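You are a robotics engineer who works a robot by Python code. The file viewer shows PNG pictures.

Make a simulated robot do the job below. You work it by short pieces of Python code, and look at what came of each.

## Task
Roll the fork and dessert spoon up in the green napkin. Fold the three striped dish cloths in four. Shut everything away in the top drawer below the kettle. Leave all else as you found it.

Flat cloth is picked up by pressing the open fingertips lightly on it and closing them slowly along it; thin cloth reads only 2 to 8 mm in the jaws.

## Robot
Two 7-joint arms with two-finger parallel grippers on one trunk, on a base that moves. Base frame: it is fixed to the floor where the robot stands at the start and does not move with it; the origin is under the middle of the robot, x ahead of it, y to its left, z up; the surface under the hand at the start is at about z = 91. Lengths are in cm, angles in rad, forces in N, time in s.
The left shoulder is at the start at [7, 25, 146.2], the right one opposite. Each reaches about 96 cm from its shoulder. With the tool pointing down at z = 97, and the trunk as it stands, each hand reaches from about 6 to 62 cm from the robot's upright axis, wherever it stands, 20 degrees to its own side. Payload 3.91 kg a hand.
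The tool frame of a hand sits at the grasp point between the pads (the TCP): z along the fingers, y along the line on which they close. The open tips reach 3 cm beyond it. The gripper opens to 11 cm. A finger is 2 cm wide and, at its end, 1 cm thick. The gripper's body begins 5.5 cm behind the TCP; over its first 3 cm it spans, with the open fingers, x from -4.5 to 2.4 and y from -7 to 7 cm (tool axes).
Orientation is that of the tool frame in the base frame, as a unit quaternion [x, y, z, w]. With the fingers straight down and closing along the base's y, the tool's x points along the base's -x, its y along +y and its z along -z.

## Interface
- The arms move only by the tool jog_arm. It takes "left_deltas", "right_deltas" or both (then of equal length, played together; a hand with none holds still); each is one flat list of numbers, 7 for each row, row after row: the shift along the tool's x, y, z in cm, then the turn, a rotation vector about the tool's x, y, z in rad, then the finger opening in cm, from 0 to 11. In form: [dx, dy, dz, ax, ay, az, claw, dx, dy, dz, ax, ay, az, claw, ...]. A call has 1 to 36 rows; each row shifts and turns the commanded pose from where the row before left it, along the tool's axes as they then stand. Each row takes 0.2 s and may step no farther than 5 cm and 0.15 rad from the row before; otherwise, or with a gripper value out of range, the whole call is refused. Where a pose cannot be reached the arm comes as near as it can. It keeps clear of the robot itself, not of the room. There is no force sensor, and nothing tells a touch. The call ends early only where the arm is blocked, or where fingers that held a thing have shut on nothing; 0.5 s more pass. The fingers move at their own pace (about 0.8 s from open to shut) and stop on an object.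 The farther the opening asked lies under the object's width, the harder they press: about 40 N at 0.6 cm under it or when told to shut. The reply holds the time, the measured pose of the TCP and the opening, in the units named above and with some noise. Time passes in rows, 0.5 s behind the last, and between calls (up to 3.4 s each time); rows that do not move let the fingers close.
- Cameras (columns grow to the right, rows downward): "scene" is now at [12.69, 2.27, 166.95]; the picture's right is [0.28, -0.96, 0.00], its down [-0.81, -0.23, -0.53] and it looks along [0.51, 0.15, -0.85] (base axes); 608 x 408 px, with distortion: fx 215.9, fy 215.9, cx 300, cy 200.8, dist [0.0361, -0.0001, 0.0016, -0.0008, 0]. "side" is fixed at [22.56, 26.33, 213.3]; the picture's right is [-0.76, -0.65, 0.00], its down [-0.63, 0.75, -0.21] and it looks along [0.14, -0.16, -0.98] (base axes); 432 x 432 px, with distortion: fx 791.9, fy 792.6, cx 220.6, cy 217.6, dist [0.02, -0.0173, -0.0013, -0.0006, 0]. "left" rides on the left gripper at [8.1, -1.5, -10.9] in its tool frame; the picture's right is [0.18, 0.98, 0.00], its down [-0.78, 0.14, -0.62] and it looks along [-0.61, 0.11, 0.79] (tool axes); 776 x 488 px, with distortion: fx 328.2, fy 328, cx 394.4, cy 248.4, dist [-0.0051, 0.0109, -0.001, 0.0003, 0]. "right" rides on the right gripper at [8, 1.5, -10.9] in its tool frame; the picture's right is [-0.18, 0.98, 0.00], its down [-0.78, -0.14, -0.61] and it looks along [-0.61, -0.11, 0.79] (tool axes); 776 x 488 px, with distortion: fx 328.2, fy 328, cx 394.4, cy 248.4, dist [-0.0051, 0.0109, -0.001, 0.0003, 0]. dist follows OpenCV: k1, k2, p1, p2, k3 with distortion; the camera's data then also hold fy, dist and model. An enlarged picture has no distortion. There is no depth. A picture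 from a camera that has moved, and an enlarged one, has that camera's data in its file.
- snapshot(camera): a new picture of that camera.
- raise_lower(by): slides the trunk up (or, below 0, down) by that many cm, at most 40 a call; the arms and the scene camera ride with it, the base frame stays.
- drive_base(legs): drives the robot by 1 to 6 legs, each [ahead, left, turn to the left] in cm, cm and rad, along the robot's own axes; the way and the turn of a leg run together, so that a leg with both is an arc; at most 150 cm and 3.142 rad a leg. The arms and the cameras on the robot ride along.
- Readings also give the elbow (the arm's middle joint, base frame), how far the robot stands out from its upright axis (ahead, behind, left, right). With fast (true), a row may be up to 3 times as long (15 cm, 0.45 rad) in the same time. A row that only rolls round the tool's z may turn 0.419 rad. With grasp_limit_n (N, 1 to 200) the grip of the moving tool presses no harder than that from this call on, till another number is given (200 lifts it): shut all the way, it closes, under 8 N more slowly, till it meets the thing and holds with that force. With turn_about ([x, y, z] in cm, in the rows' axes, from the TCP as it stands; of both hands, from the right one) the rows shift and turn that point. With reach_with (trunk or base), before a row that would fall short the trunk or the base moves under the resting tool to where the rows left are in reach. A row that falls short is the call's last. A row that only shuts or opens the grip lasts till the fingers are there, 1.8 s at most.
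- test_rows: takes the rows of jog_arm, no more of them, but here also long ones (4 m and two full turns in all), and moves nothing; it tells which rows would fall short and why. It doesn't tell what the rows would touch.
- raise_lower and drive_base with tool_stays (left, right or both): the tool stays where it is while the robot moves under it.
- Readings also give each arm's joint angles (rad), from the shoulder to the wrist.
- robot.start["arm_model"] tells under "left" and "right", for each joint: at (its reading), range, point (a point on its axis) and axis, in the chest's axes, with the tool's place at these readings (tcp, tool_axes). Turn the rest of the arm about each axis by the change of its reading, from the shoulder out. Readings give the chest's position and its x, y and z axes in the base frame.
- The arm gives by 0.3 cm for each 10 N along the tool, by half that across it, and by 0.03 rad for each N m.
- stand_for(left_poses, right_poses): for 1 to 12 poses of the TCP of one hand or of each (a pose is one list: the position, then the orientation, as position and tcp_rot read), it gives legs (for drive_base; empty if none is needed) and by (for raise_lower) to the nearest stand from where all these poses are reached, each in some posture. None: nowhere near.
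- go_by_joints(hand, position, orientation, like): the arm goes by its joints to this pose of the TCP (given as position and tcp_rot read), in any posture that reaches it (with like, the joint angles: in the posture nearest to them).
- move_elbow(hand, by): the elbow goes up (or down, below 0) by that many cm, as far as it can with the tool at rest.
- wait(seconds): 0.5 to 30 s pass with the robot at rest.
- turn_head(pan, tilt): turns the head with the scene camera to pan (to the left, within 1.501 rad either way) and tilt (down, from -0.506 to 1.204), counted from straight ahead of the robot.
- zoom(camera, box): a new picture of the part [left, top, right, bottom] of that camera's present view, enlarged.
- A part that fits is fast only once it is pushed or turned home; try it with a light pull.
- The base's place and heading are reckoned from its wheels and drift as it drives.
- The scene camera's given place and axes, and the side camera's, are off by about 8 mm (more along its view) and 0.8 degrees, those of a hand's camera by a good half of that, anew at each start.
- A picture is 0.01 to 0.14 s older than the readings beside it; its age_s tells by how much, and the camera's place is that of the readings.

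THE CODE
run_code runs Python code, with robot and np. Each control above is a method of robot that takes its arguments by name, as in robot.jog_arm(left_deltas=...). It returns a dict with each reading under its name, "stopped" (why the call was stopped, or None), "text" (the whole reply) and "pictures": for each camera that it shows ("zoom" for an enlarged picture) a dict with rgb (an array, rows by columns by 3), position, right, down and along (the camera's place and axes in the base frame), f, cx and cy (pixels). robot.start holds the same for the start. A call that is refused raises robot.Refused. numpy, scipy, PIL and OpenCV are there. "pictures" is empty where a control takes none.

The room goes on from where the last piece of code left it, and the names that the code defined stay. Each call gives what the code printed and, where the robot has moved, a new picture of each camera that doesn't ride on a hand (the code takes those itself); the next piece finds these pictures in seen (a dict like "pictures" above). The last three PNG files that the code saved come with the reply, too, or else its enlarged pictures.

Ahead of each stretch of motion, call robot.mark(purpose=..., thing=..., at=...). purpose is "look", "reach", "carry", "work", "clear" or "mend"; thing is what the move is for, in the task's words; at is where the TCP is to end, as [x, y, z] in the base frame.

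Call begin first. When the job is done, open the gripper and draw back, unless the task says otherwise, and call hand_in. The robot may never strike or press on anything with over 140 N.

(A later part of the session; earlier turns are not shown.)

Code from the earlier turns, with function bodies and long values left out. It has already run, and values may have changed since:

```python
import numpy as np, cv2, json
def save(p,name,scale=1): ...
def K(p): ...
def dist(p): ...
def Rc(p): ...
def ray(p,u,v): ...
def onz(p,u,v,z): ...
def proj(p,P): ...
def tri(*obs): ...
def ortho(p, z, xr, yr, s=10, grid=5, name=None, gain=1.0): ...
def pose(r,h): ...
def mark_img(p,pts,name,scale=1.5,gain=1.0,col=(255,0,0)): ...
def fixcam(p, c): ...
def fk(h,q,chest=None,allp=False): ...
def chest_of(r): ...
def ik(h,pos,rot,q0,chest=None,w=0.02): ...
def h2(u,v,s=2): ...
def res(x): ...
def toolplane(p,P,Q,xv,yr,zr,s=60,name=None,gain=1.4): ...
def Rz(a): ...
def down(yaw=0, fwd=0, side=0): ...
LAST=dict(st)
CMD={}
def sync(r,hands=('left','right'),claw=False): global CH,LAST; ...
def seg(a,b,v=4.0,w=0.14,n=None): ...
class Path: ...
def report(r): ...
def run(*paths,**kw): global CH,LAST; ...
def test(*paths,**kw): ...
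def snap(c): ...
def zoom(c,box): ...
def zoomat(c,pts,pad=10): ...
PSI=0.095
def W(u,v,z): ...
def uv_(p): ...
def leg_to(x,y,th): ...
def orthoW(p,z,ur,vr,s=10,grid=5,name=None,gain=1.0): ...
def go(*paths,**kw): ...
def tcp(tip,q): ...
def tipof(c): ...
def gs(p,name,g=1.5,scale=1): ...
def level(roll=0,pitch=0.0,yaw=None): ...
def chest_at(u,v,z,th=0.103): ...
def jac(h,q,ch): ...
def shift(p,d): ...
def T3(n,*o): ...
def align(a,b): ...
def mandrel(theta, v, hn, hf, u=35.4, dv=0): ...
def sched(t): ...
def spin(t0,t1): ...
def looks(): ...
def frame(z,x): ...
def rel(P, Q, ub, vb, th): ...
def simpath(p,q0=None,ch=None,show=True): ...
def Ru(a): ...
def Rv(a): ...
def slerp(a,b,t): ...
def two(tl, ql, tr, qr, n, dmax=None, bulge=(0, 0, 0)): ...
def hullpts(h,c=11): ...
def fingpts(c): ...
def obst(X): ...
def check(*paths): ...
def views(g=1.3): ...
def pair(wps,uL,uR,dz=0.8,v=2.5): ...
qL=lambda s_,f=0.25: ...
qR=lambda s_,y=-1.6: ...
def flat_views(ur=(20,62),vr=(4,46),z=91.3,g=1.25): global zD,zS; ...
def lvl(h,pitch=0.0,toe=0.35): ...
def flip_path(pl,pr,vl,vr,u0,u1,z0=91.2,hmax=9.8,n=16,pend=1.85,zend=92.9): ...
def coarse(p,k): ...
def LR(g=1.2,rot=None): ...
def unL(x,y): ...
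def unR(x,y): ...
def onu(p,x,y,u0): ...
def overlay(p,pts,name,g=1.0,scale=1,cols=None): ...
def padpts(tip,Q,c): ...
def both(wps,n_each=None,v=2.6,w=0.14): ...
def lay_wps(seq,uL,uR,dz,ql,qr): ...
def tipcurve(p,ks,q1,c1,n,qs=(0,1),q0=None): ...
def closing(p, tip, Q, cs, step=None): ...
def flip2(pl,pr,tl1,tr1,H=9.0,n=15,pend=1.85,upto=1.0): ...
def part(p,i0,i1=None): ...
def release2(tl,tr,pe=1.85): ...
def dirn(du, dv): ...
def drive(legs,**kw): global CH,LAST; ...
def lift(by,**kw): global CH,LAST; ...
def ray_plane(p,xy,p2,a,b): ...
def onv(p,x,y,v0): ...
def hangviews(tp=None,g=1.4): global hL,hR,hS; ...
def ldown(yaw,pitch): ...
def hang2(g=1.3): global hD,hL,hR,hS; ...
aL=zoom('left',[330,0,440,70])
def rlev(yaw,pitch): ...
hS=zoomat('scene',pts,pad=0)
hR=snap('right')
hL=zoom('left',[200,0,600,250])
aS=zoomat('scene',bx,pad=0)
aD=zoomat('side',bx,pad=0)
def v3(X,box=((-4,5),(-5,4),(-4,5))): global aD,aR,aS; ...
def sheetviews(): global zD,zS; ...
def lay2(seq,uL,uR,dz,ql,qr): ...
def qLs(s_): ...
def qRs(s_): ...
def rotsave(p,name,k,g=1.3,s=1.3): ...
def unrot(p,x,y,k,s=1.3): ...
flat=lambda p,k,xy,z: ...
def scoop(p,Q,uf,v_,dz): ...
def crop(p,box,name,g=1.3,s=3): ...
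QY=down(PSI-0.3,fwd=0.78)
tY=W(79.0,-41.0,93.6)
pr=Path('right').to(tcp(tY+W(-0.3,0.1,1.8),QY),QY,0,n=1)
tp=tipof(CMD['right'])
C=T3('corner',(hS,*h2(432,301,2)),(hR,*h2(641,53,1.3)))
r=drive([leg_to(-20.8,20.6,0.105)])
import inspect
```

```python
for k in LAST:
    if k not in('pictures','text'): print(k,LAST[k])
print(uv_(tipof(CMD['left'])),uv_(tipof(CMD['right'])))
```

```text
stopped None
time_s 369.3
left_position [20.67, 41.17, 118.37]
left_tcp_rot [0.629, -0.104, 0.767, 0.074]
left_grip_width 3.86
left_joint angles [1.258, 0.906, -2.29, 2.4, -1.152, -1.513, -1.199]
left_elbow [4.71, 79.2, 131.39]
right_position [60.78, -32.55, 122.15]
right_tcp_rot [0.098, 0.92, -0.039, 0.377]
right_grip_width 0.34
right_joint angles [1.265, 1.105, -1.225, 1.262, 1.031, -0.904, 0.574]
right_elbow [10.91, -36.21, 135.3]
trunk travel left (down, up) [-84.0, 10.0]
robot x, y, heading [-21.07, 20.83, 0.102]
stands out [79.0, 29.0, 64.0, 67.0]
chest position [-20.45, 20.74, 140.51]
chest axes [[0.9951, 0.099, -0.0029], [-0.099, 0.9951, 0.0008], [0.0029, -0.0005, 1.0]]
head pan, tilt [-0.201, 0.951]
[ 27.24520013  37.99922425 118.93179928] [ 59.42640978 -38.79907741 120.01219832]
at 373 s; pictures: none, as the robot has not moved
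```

```python
Q1=down(PSI+1.1,fwd=0.78)
pr=Path('right')
tipcurve(pr,[tipof(CMD['right']),W(53.5,-35,124.5),W(49.5,-24,128),W(48,-5,129),W(45,15,129)],Q1,0,26,qs=(0.1,1))
o=simpath(pr); check(pr,Path('left').hold(26)); test(pr)
```

```text
[ 1.27  1.14 -1.22  1.35  1.02 -0.94  0.62] e0.0 elbow [  6. -38. 136.] wrist [ 43. -33. 137.]
[ 1.3   1.29 -1.19  1.68  1.12 -1.01  0.56] e0.0 elbow [  1. -40. 138.] wrist [ 36. -29. 142.]
[ 1.32  1.27 -1.18  1.84  1.25 -1.02  0.42] e0.0 elbow [  2. -40. 138.] wrist [ 34. -22. 144.]
[ 1.34  1.14 -1.18  1.89  1.34 -1.02  0.27] e0.0 elbow [  7. -38. 137.] wrist [ 35. -15. 145.]
[ 1.36  0.97 -1.19  1.89  1.44 -1.03  0.11] e0.0 elbow [ 12. -34. 136.] wrist [ 36.  -7. 145.]
[ 1.37  0.76 -1.2   1.84  1.54 -1.05 -0.06] e0.0 elbow [ 18. -29. 135.] wrist [ 38.   1. 145.]
[ 1.37  0.76 -1.2   1.84  1.54 -1.05 -0.06] e0.0 elbow [ 18. -29. 135.] wrist [ 38.   1. 145.]
right {'wall': 7.6}
left {}
between 32.8
every row is in reach
at 373 s; pictures: scene, side
```

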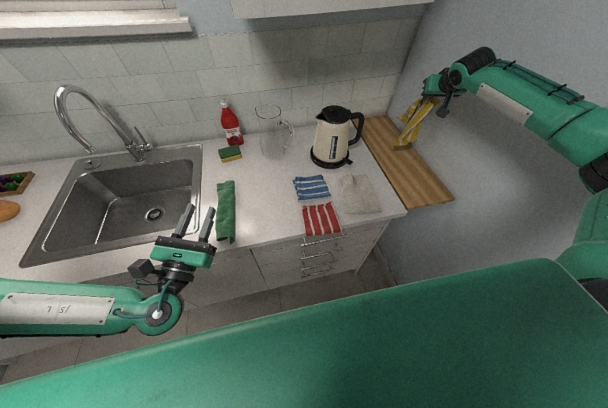

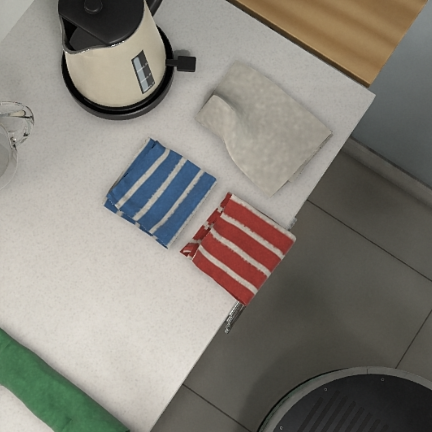

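```python
QLa=lvl('left',0.0,1.0)
pl=Path('left').hold(8)
tipcurve(pl,[tipof(CMD['left']),W(34,35,118)],QLa,4,18)
o=simpath(pl); check(pr,pl)
robot.mark(purpose='carry',thing='yellow striped dish cloth',at=[float(x) for x in pr.end[0]])
r=go(pl,pr)
r=robot.wait(seconds=1.5); 
hangviews()
```

```text
[ 1.26  0.91 -2.29  2.39 -1.14 -1.51 -1.19] e0.0 elbow [ 12.  78. 132.] wrist [  7.  46. 115.]
[ 1.26  0.91 -2.29  2.39 -1.14 -1.51 -1.19] e0.0 elbow [ 12.  78. 132.] wrist [  7.  46. 115.]
[ 1.32  0.97 -2.26  2.41 -1.04 -1.32 -0.91] e0.0 elbow [ 11.  80. 134.] wrist [  8.  47. 117.]
[ 1.41  1.07 -2.21  2.39 -0.96 -0.96 -0.4 ] e0.0 elbow [  8.  82. 136.] wrist [ 12.  49. 119.]
[ 1.41  1.12 -2.11  2.28 -1.13 -0.61  0.27] e0.0 elbow [  6.  83. 137.] wrist [ 17.  52. 120.]
[ 1.42  1.08 -2.1   2.12 -1.69 -0.53  1.29] e0.0 elbow [  8.  82. 137.] wrist [ 22.  54. 118.]
[ 1.42  1.08 -2.1   2.12 -1.69 -0.53  1.29] e0.0 elbow [  8.  82. 137.] wrist [ 22.  54. 118.]
right {'wall': 7.6}
left {}
between 30.5
left pos [ 20.69  41.34 118.43] err [-7.98  0.91  0.43] rot err 1.767 grip 3.86 q [1.255, 0.922, -2.276, 2.414, -1.143, -1.489, -1.185] elbow [4.19, 79.49, 131.28]
right pos [ 51.08 -19.5  129.97] err [  8.48 -36.74  -1.16] rot err 1.057 grip 0.34 q [1.295, 1.272, -1.15, 1.768, 1.162, -1.03, 0.508] elbow [5.49, -39.49, 137.5]
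t 376.1 stopped stopped in row 10 (right hand): the arm was blocked; the commanded pose is now the measured one base [-21.06, 20.86, 0.102] chest [-20.28, 20.96, 140.4]
time_s: 376.1
left_position: [20.69, 41.34, 118.43]
left_tcp_rot: [0.634, -0.099, 0.762, 0.086]
left_grip_width: 3.86
left_joint angles: [1.255, 0.922, -2.276, 2.414, -1.143, -1.489, -1.185]
left_elbow: [4.19, 79.49, 131.28]
right_position: [51.08, -19.5, 129.97]
right_tcp_rot: [-0.064, 0.922, 0.025, 0.381]
right_grip_width: 0.34
right_joint angles: [1.295, 1.272, -1.15, 1.768, 1.162, -1.03, 0.508]
right_elbow: [5.49, -39.49, 137.5]
left joints allow a turn about the tool's z of: [1.92, -4.363]
right joints allow a turn about the tool's z of: [2.443, -3.491]
trunk travel left (down, up): [-83.9, 10.1]
robot x, y, heading: [-21.06, 20.86, 0.102]
stands out: [70.0, 29.0, 64.0, 70.0]
chest position: [-20.28, 20.96, 140.4]
chest axes: [[0.9951, 0.0989, -0.0042], [-0.0989, 0.9951, -0.0005], [0.0041, 0.0009, 1.0]]
head pan, tilt: [-0.201, 0.951]
stopped in row 10 (right hand): the arm was blocked; the commanded pose is now the measured one
at 378 s; pictures: scene, side, a.png, b.png, c.png
```

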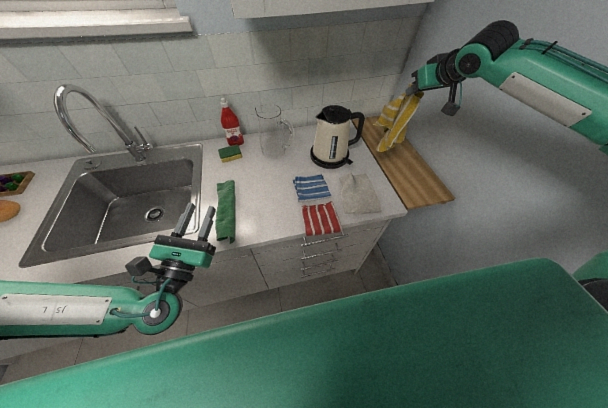

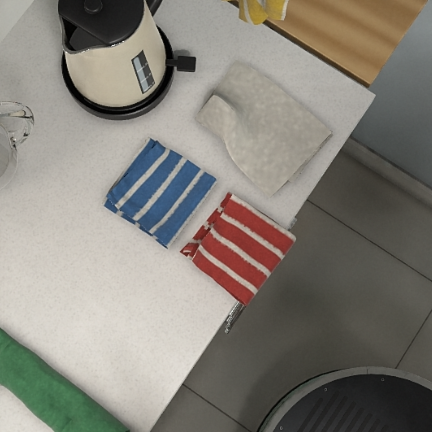

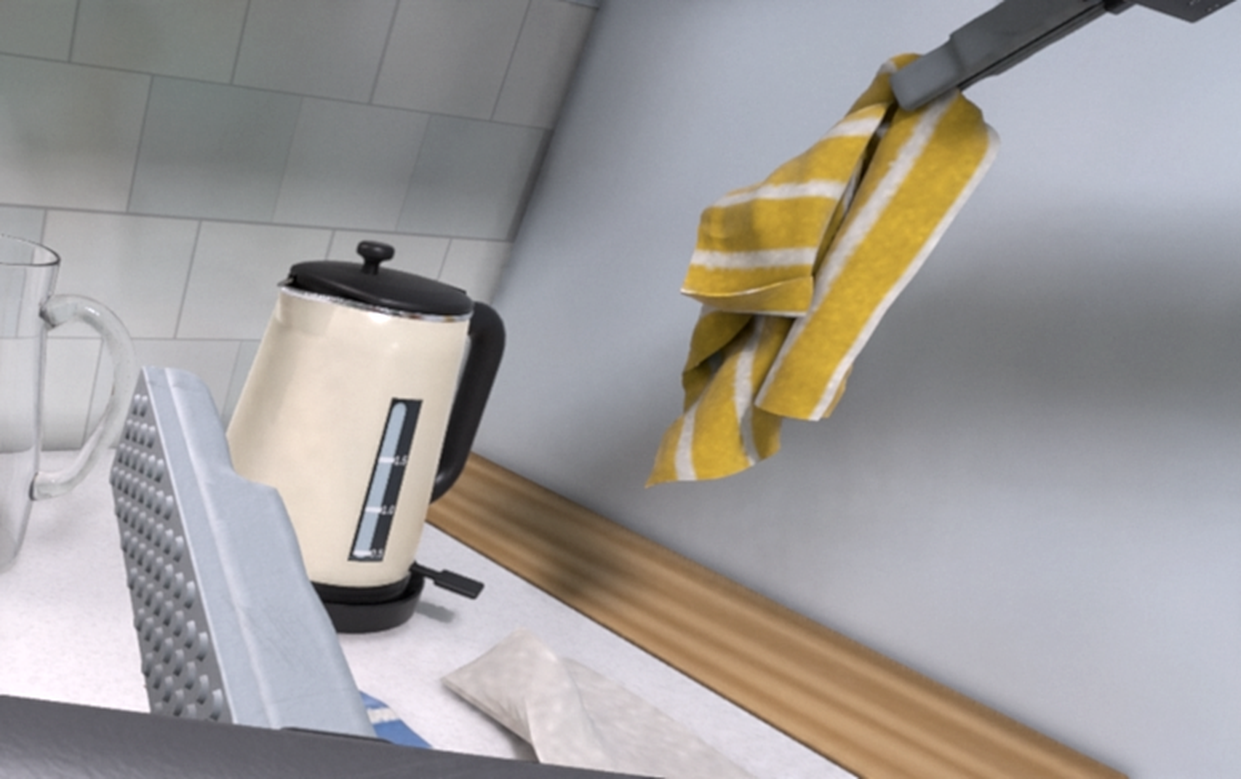

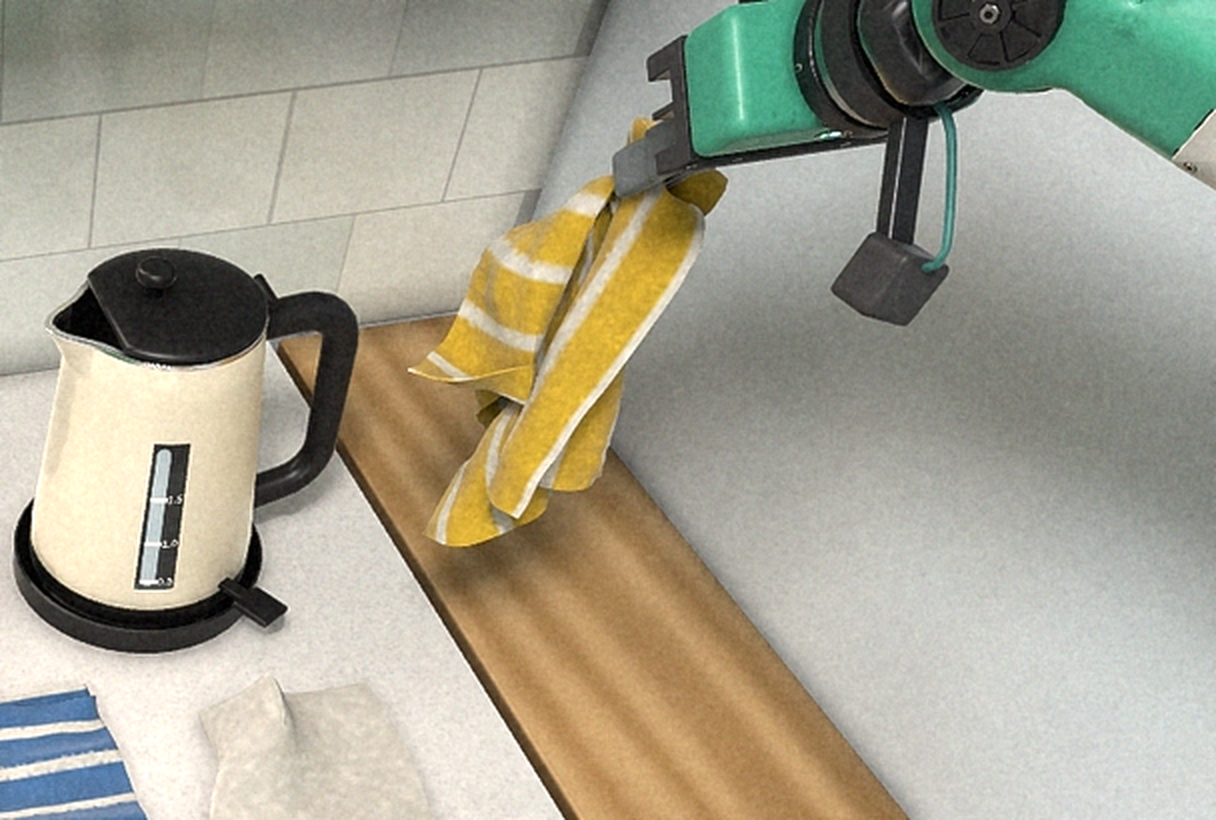

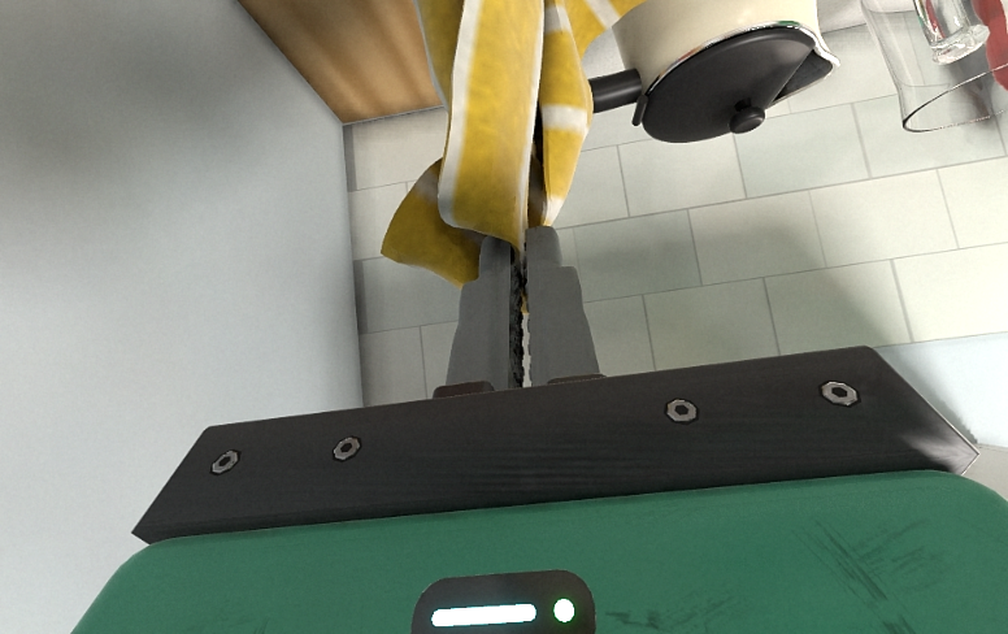

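```python
print(uv_(tipof(CMD['right'])), uv_(LAST['right_elbow']), uv_(LAST['robot x, y, heading'][:2]))
pr=Path('right')
tipcurve(pr,[tipof(CMD['right']),W(51.3,-14,129),W(50.5,-3,129.5),W(45,15,129)],Q1,0,18,qs=(0.0,1))
o=simpath(pr,show=False)
print(np.array([x[2] for x in o]).round(1))
gs(zoom('scene',[430,0,608,330]),'a.png',1.3,1.5)
```

```text
[ 51.11566016 -24.17307209 127.84474574] [  1.71933541 -39.83270121 137.5       ] [-18.98631766  22.76363199   0.        ]
[[  3.  -39.5 137.3]
 [  3.8 -39.2 137.2]
 [  4.6 -38.9 137. ]
 [  5.5 -38.5 136.9]
 [  6.3 -38.  136.8]
 [  7.3 -37.5 136.7]
 [  8.2 -37.  136.5]
 [  9.2 -36.4 136.4]
 [ 10.1 -35.8 136.2]
 [ 11.1 -35.1 136.1]
 [ 12.  -34.4 135.9]
 [ 12.9 -33.7 135.7]
 [ 13.8 -33.  135.6]
 [ 14.7 -32.2 135.4]
 [ 15.6 -31.3 135.2]
 [ 16.5 -30.4 135. ]
 [ 17.4 -29.5 134.8]
 [ 18.2 -28.5 134.6]]
at 378 s; pictures: a.png
```

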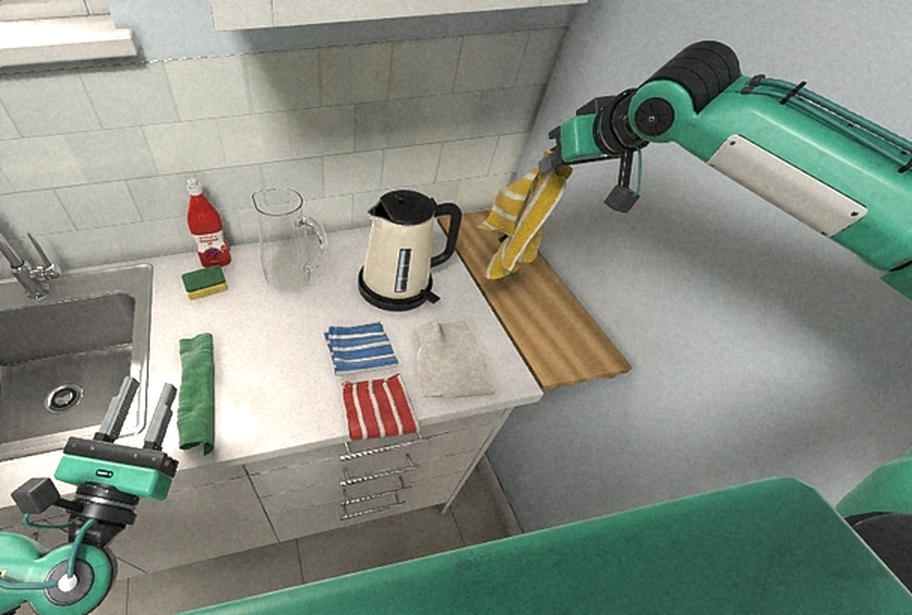

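```python
A=T3('flap',(hL,*h2(682,291,1.6)),(hS,*h2(408,370,2)))
B=T3('low',(hL,*h2(648,487,1.6)),(hS,*h2(428,535,2)))
C=T3('hem',(hL,*h2(815,420,1.6)),(hS,*h2(516,518,2)))
t0=tipof(CMD['right']); q0=CMD['right'][1]
for P,Q,c in pr.L[::3]+[pr.L[-1]]:
    R=Q*q0.inv(); t=tipof((P,Q,c)); X=np.array([t+R.apply(x-t0) for x in(A,B,C)])
    print(np.array([uv_(x) for x in X]).round(1).tolist(), round(obst(X)['kettle'],1))
```

```text
flap [ 54.2 -16.8 115.6] [0.1, 0.1]
low [ 54.  -21.7 103.1] [0.15, 0.15]
hem [ 47.  -21.7 110.4] [0.12, 0.12]
[[53.8, -14.4, 115.9], [54.0, -19.3, 103.4], [46.9, -19.7, 110.7]] 7.4
[[52.6, -7.5, 116.6], [53.5, -12.2, 104.2], [46.7, -13.9, 111.5]] 6.8
[[50.9, -0.7, 117.0], [52.7, -5.2, 104.6], [46.3, -8.0, 111.9]] 7.8
[[48.8, 5.8, 117.2], [51.3, 1.7, 104.8], [45.5, -2.3, 112.1]] 11.8
[[46.0, 11.9, 117.2], [49.2, 8.2, 104.7], [44.2, 3.3, 112.0]] 17.5
[[42.6, 17.6, 117.0], [46.4, 14.6, 104.5], [42.3, 8.9, 111.8]] 23.3
[[40.0, 21.2, 116.7], [44.1, 18.7, 104.3], [40.7, 12.6, 111.6]] 26.8
at 378 s; pictures: none, as the robot has not moved
```

```python
QLa=lvl('left',0.0,0.9)
pl=Path('left').hold(2)
tipcurve(pl,[tipof(CMD['left']),W(32.5,31.5,117)],QLa,4,16)
check(pr,pl)
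robot.mark(purpose='carry',thing='yellow striped dish cloth',at=[float(x) for x in pr.end[0]])
r=go(pl,pr)
if not r['stopped']:
    r=robot.wait(seconds=1.5)
hangviews()
```

```text
right {}
left {}
between 28.1
left pos [ 27.38  36.67 116.97] err [ 0.09  0.07 -0.03] rot err 0.006 grip 3.86 q [1.119, 1.045, -1.806, 2.211, -1.25, -0.513, 0.728] elbow [-0.41, 81.79, 130.51]
right pos [ 42.71  17.08 131.04] err [ 0.11 -0.16 -0.09] rot err 0.001 grip 0.34 q [1.347, 0.77, -1.161, 1.852, 1.525, -1.079, -0.061] elbow [20.49, -26.79, 134.5]
t 382.9 stopped None base [-21.06, 20.86, 0.102] chest [-20.35, 20.92, 140.42]
at 385 s; pictures: scene, side, a.png, b.png, c.png
```

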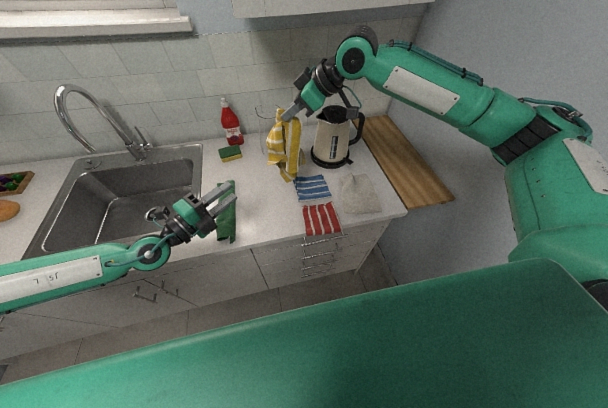

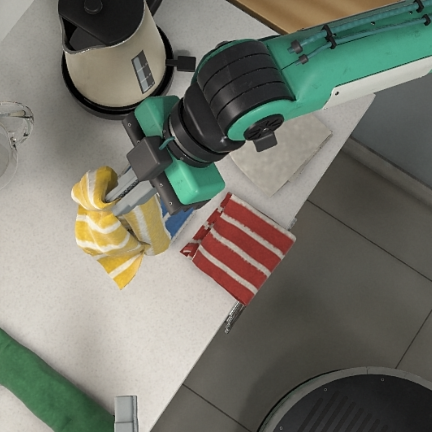

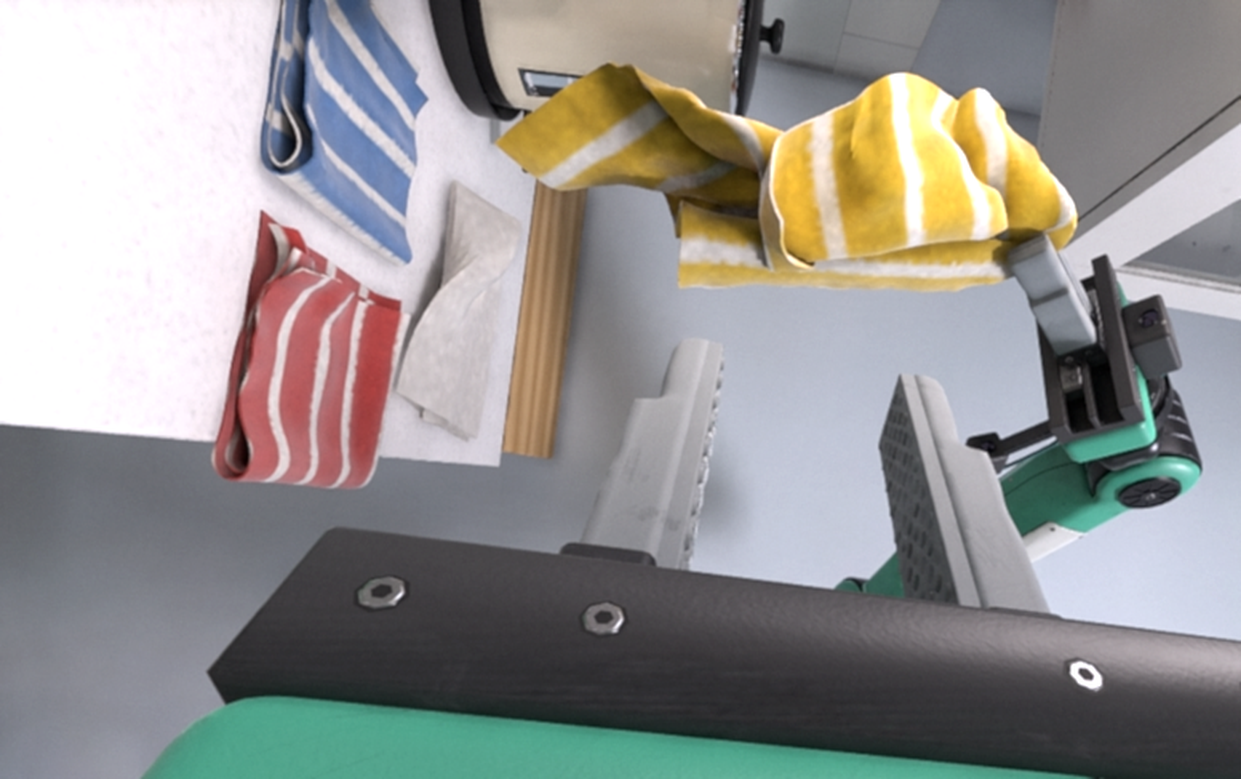

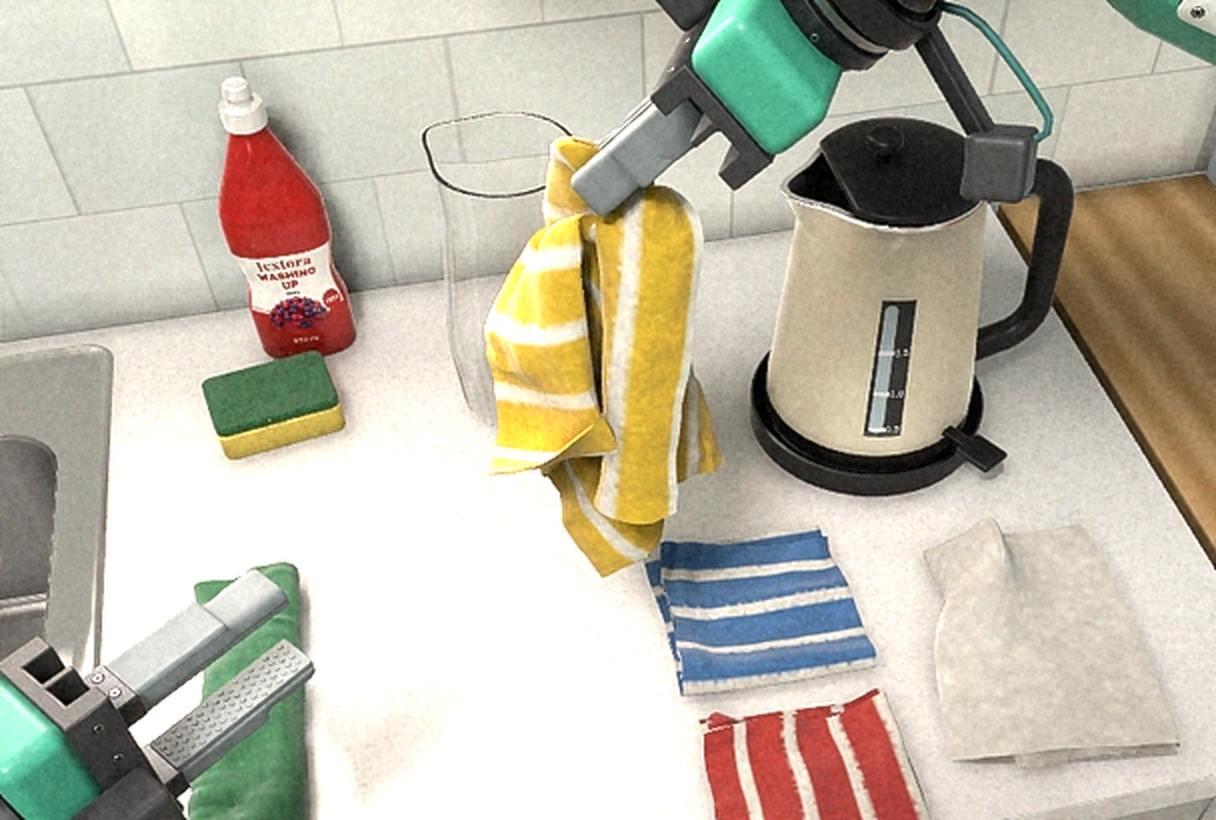

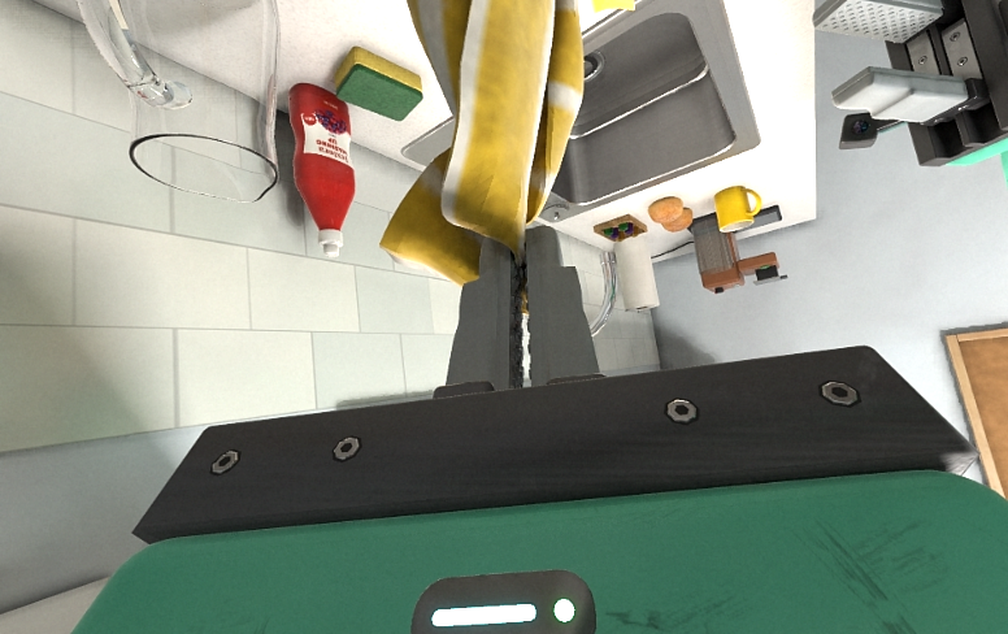

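```python
def v3l(X,box=((-4,6),(-6,4),(-4,5))):
    global aS,aL,aD
    bx=[X+W(a,b,c) for a in box[0] for b in box[1] for c in box[2]]
    aS=zoomat('scene',bx,pad=0); gs(aS,'a.png',1.2,1.8)
    aL=zoomat('left',bx,pad=0); gs(aL,'b.png',1.0,1.4)
    aD=zoomat('side',bx,pad=0); gs(aD,'c.png',1.1,1.8)
v3l(W(40,21.2,116.7))
```

```text
at 386 s; pictures: a.png, b.png, c.png
```

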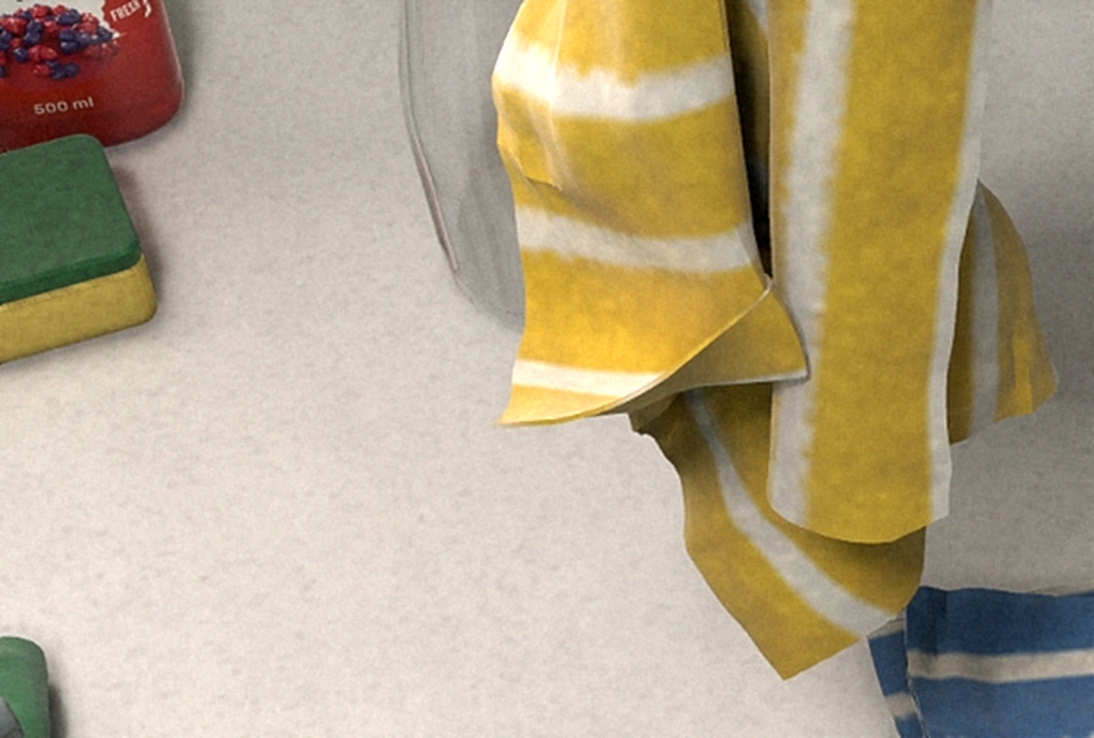

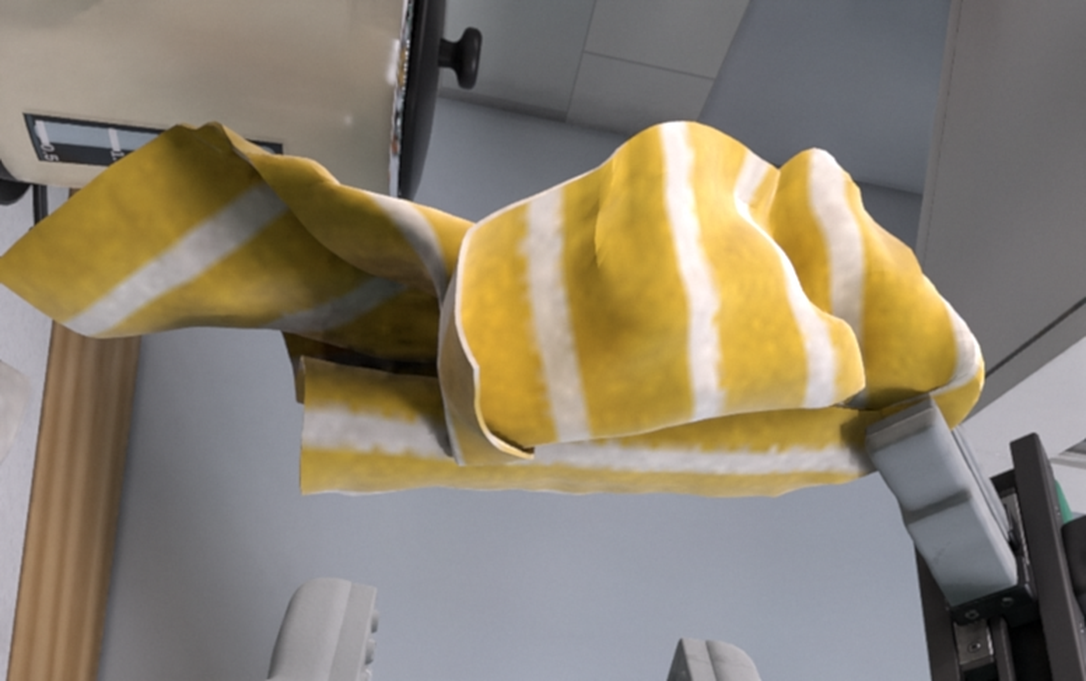

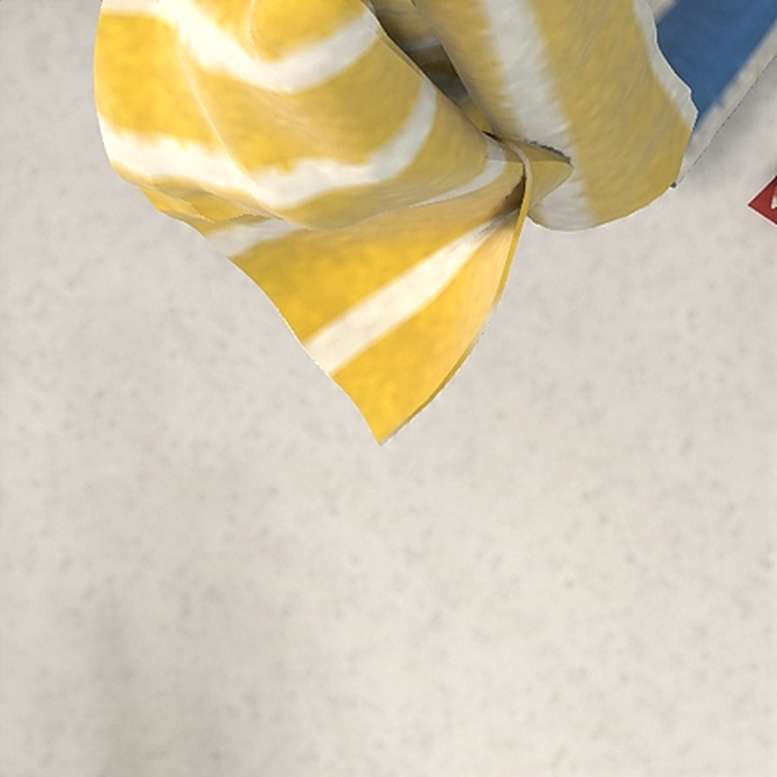

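```python
A=T3('tip SD',(aS,*h2(500,423,1.8)),(aD,*h2(382,443,1.8)))
A2=T3('tip SL',(aS,*h2(500,423,1.8)),(aL,*h2(478,368,1.4)))
A3=T3('tip DL',(aD,*h2(382,443,1.8)),(aL,*h2(478,368,1.4)))
E1=T3('stripe end',(aS,*h2(513,372,1.8)),(aD,*h2(317,358,1.8)))
E1b=T3('stripe2 end',(aS,*h2(517,227,1.8)),(aD,*h2(218,243,1.8)),(aL,*h2(542,193,1.4)))
E2=T3('edge top',(aS,*h2(768,285,1.8)),(aD,*h2(527,160,1.8)),(aL,*h2(532,452,1.4)))
E2b=T3('edge mid',(aS,*h2(640,392,1.8)),(aD,*h2(478,335,1.8)))
overlay(aL,[A,E1,E2b,E2,E1b],'b.png',1.0,1.4)
```

```text
tip SD [ 41.1  21.4 116.1] [0.29, 0.29]
tip SL [ 41.   21.7 116.1] [0.05, 0.05]
tip DL [ 41.2  21.1 116.1] [0.05, 0.05]
stripe end [ 43.3  20.9 115.4] [0.39, 0.39]
stripe2 end [ 45.9  20.2 117. ] [0.42, 0.41, 0.01]
edge top [ 41.8  15.5 118.1] [0.38, 0.34, 0.1]
edge mid [ 40.8  18.5 116.8] [0.2, 0.2]
at 386 s; pictures: b.png
```

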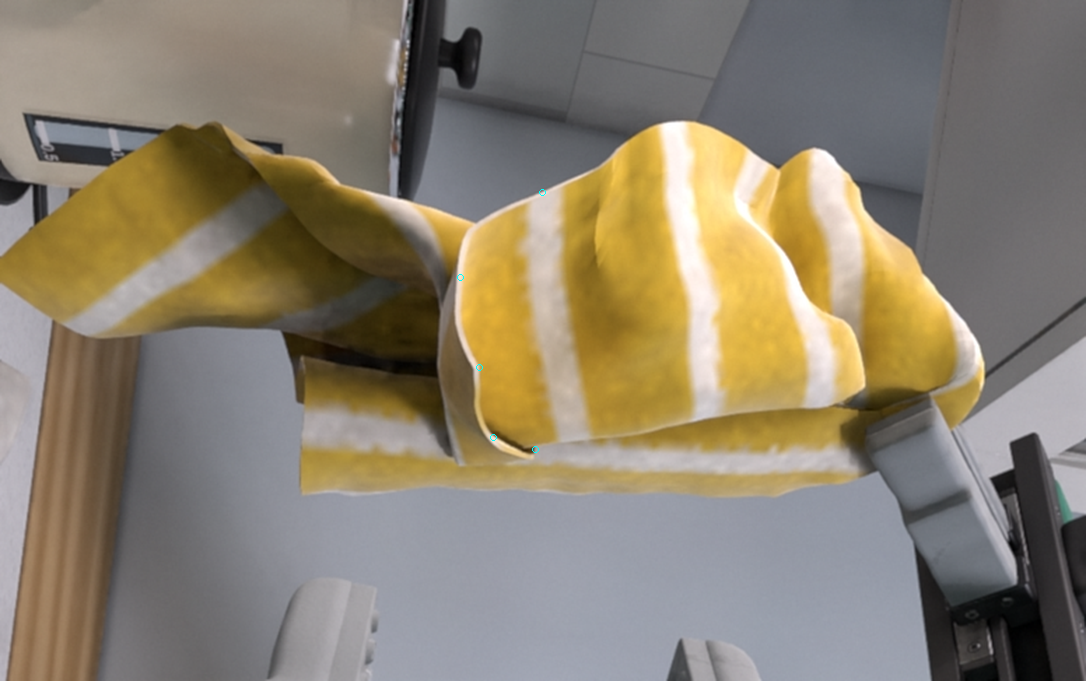

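```python
zd=W(0.575,-0.817,-0.04); nn=W(0.25,0.13,0.96)
QLp=frame(zd,np.cross(nn,zd))
print(uv_(QLp.apply([0,1,0])).round(2),uv_(QLp.apply([1,0,0])).round(2),(QLp.inv()*QLa).magnitude())
tipL=W(41.15,21.45,116.05)+2.35*QLp.apply([0,0,1])
print(uv_(tipL))
pl=Path('left'); tipcurve(pl,[tipof(CMD['left']),tipL-6*QLp.apply([0,0,1])],QLp,3.5,4); pl.to(tcp(tipL,QLp),QLp,3.5,n=4)
check(pl,Path('right').hold(8))
robot.mark(purpose='reach',thing='yellow striped dish cloth, first corner',at=[float(x) for x in pl.end[0]])
r=go(pl)
v3l(W(41,21.2,116.7))
```

```text
[0.25 0.13 0.96] [ 0.78  0.56 -0.28] 0.2902558935861395
[ 42.50144327  19.52977539 115.95598656]
left {}
right {}
between 17.5
left pos [ 38.61  25.91 116.01] err [ 0.1   0.16 -0.07] rot err 0.008 grip 3.56 q [1.187, 0.67, -1.738, 1.887, -1.007, -0.417, 0.911] elbow [11.29, 72.61, 127.91]
right pos [ 42.75  17.03 131.01] err [ 0.15 -0.21 -0.12] rot err 0.004 grip 0.34 q [1.347, 0.77, -1.159, 1.854, 1.525, -1.079, -0.059] elbow [20.49, -26.79, 134.5]
t 388.4 stopped None base [-21.06, 20.86, 0.102] chest [-20.26, 20.86, 140.34]
at 390 s; pictures: scene, side, a.png, b.png, c.png
```

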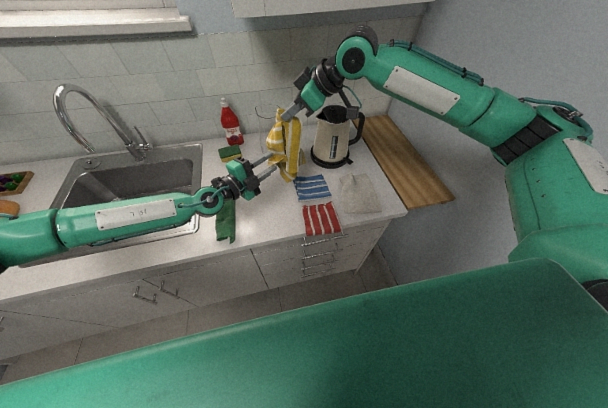

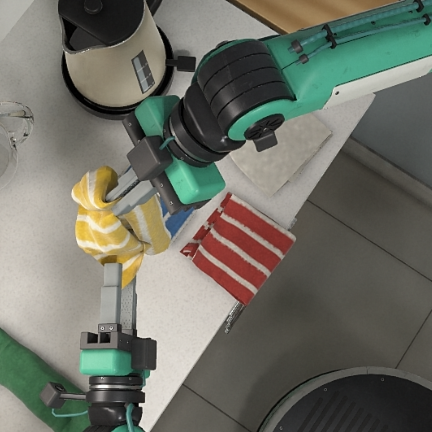

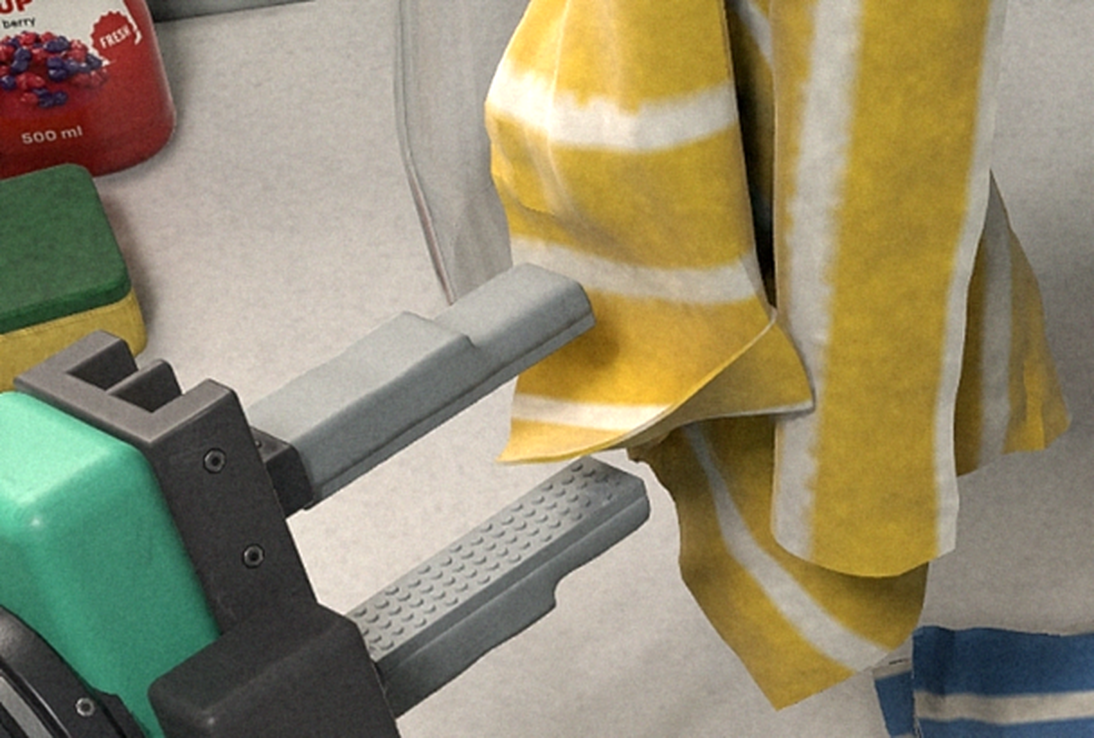

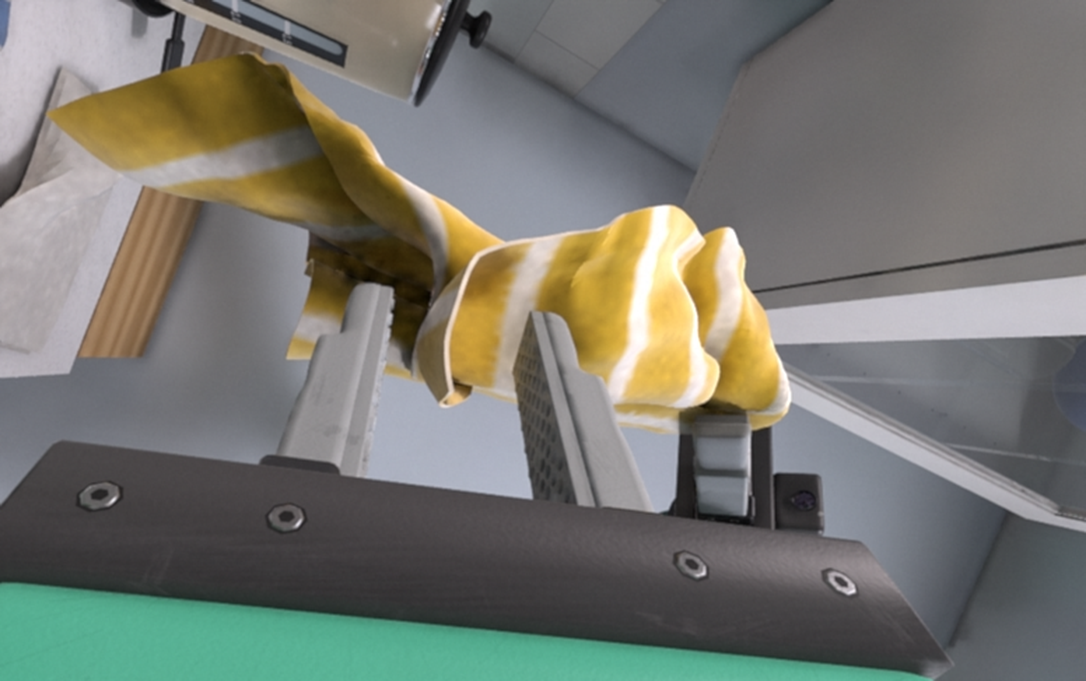

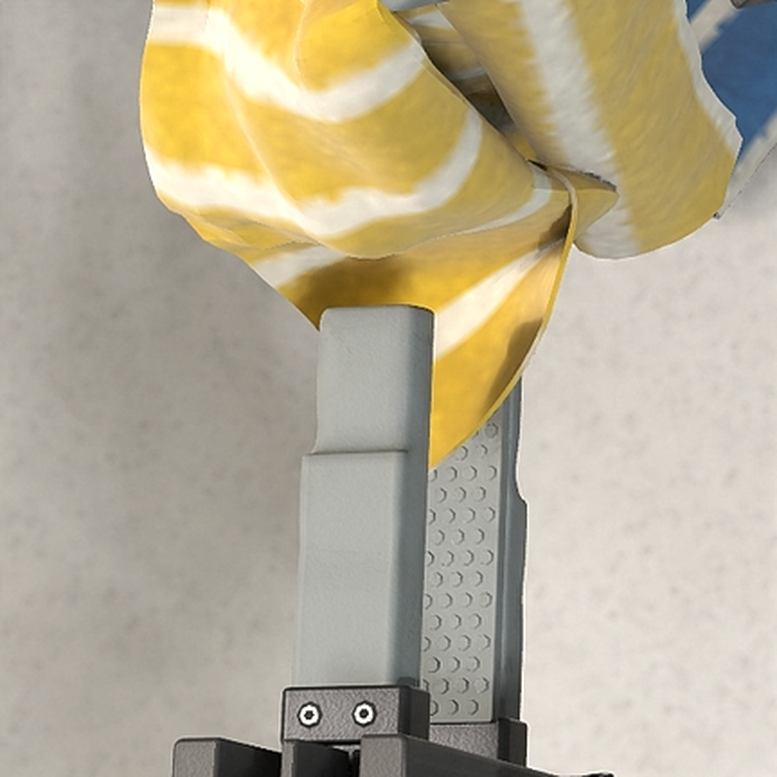

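```python
pl=Path('left'); closing(pl,tipL,QLp,[2.2,1.0,0,0])
robot.mark(purpose='reach',thing='yellow striped dish cloth, first corner',at=[float(x) for x in pl.end[0]])
r=run(pl)
print(r['left_grip_width'])
QLh=ldown(0.35,1.25)
pl,pr=two(W(44,25,131.5),QLh,W(44.5,12.5,127),Q1,13)
check(pl,pr); simpath(pl); test(pl,pr)
v3l(W(41,21.2,116.7))
```

```text
left pos [ 38.61  25.87 116.08] err [0.1  0.12 0.  ] rot err 0.006 grip 0.2 q [1.19, 0.67, -1.738, 1.887, -1.0, -0.417, 0.906] elbow [11.29, 72.61, 127.91]
right pos [ 42.74  17.04 131.01] err [ 0.14 -0.2  -0.12] rot err 0.004 grip 0.34 q [1.347, 0.77, -1.159, 1.854, 1.525, -1.079, -0.059] elbow [20.49, -26.79, 134.5]
t 390.8 stopped None base [-21.06, 20.86, 0.102] chest [-20.27, 20.87, 140.34]
0.2
left {}
right {}
between 6.4
[ 1.38  0.68 -1.89  1.92 -0.79 -0.4   0.8 ] e0.0 elbow [ 20.  71. 134.] wrist [ 30.  38. 120.]
[ 1.79  0.6  -2.22  1.98 -0.43 -0.36  0.68] e0.0 elbow [ 22.  69. 147.] wrist [ 31.  39. 127.]
[ 2.13  0.42 -2.47  1.99 -0.2  -0.25  0.69] e0.0 elbow [ 21.  63. 159.] wrist [ 32.  38. 134.]
[ 2.32  0.26 -2.57  1.95  0.92 -0.1  -0.31] e0.1 elbow [ 18.  57. 166.] wrist [ 33.  36. 140.]
[ 2.25  0.35 -2.31  1.86  1.77 -0.56 -1.28] e0.0 elbow [ 19.  60. 163.] wrist [ 35.  32. 145.]
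[ 2.29  0.26 -2.25  1.74  1.93 -0.85 -1.47] e0.0 elbow [ 19.  56. 165.] wrist [ 36.  28. 149.]
[ 2.31  0.13 -2.23  1.6   2.02 -1.11 -1.61] e0.0 elbow [ 19.  51. 166.] wrist [ 37.  23. 152.]
[ 2.31  0.13 -2.23  1.6   2.02 -1.11 -1.61] e0.0 elbow [ 19.  51. 166.] wrist [ 37.  23. 152.]
every row is in reach
at 391 s; pictures: scene, side, a.png, b.png, c.png
```

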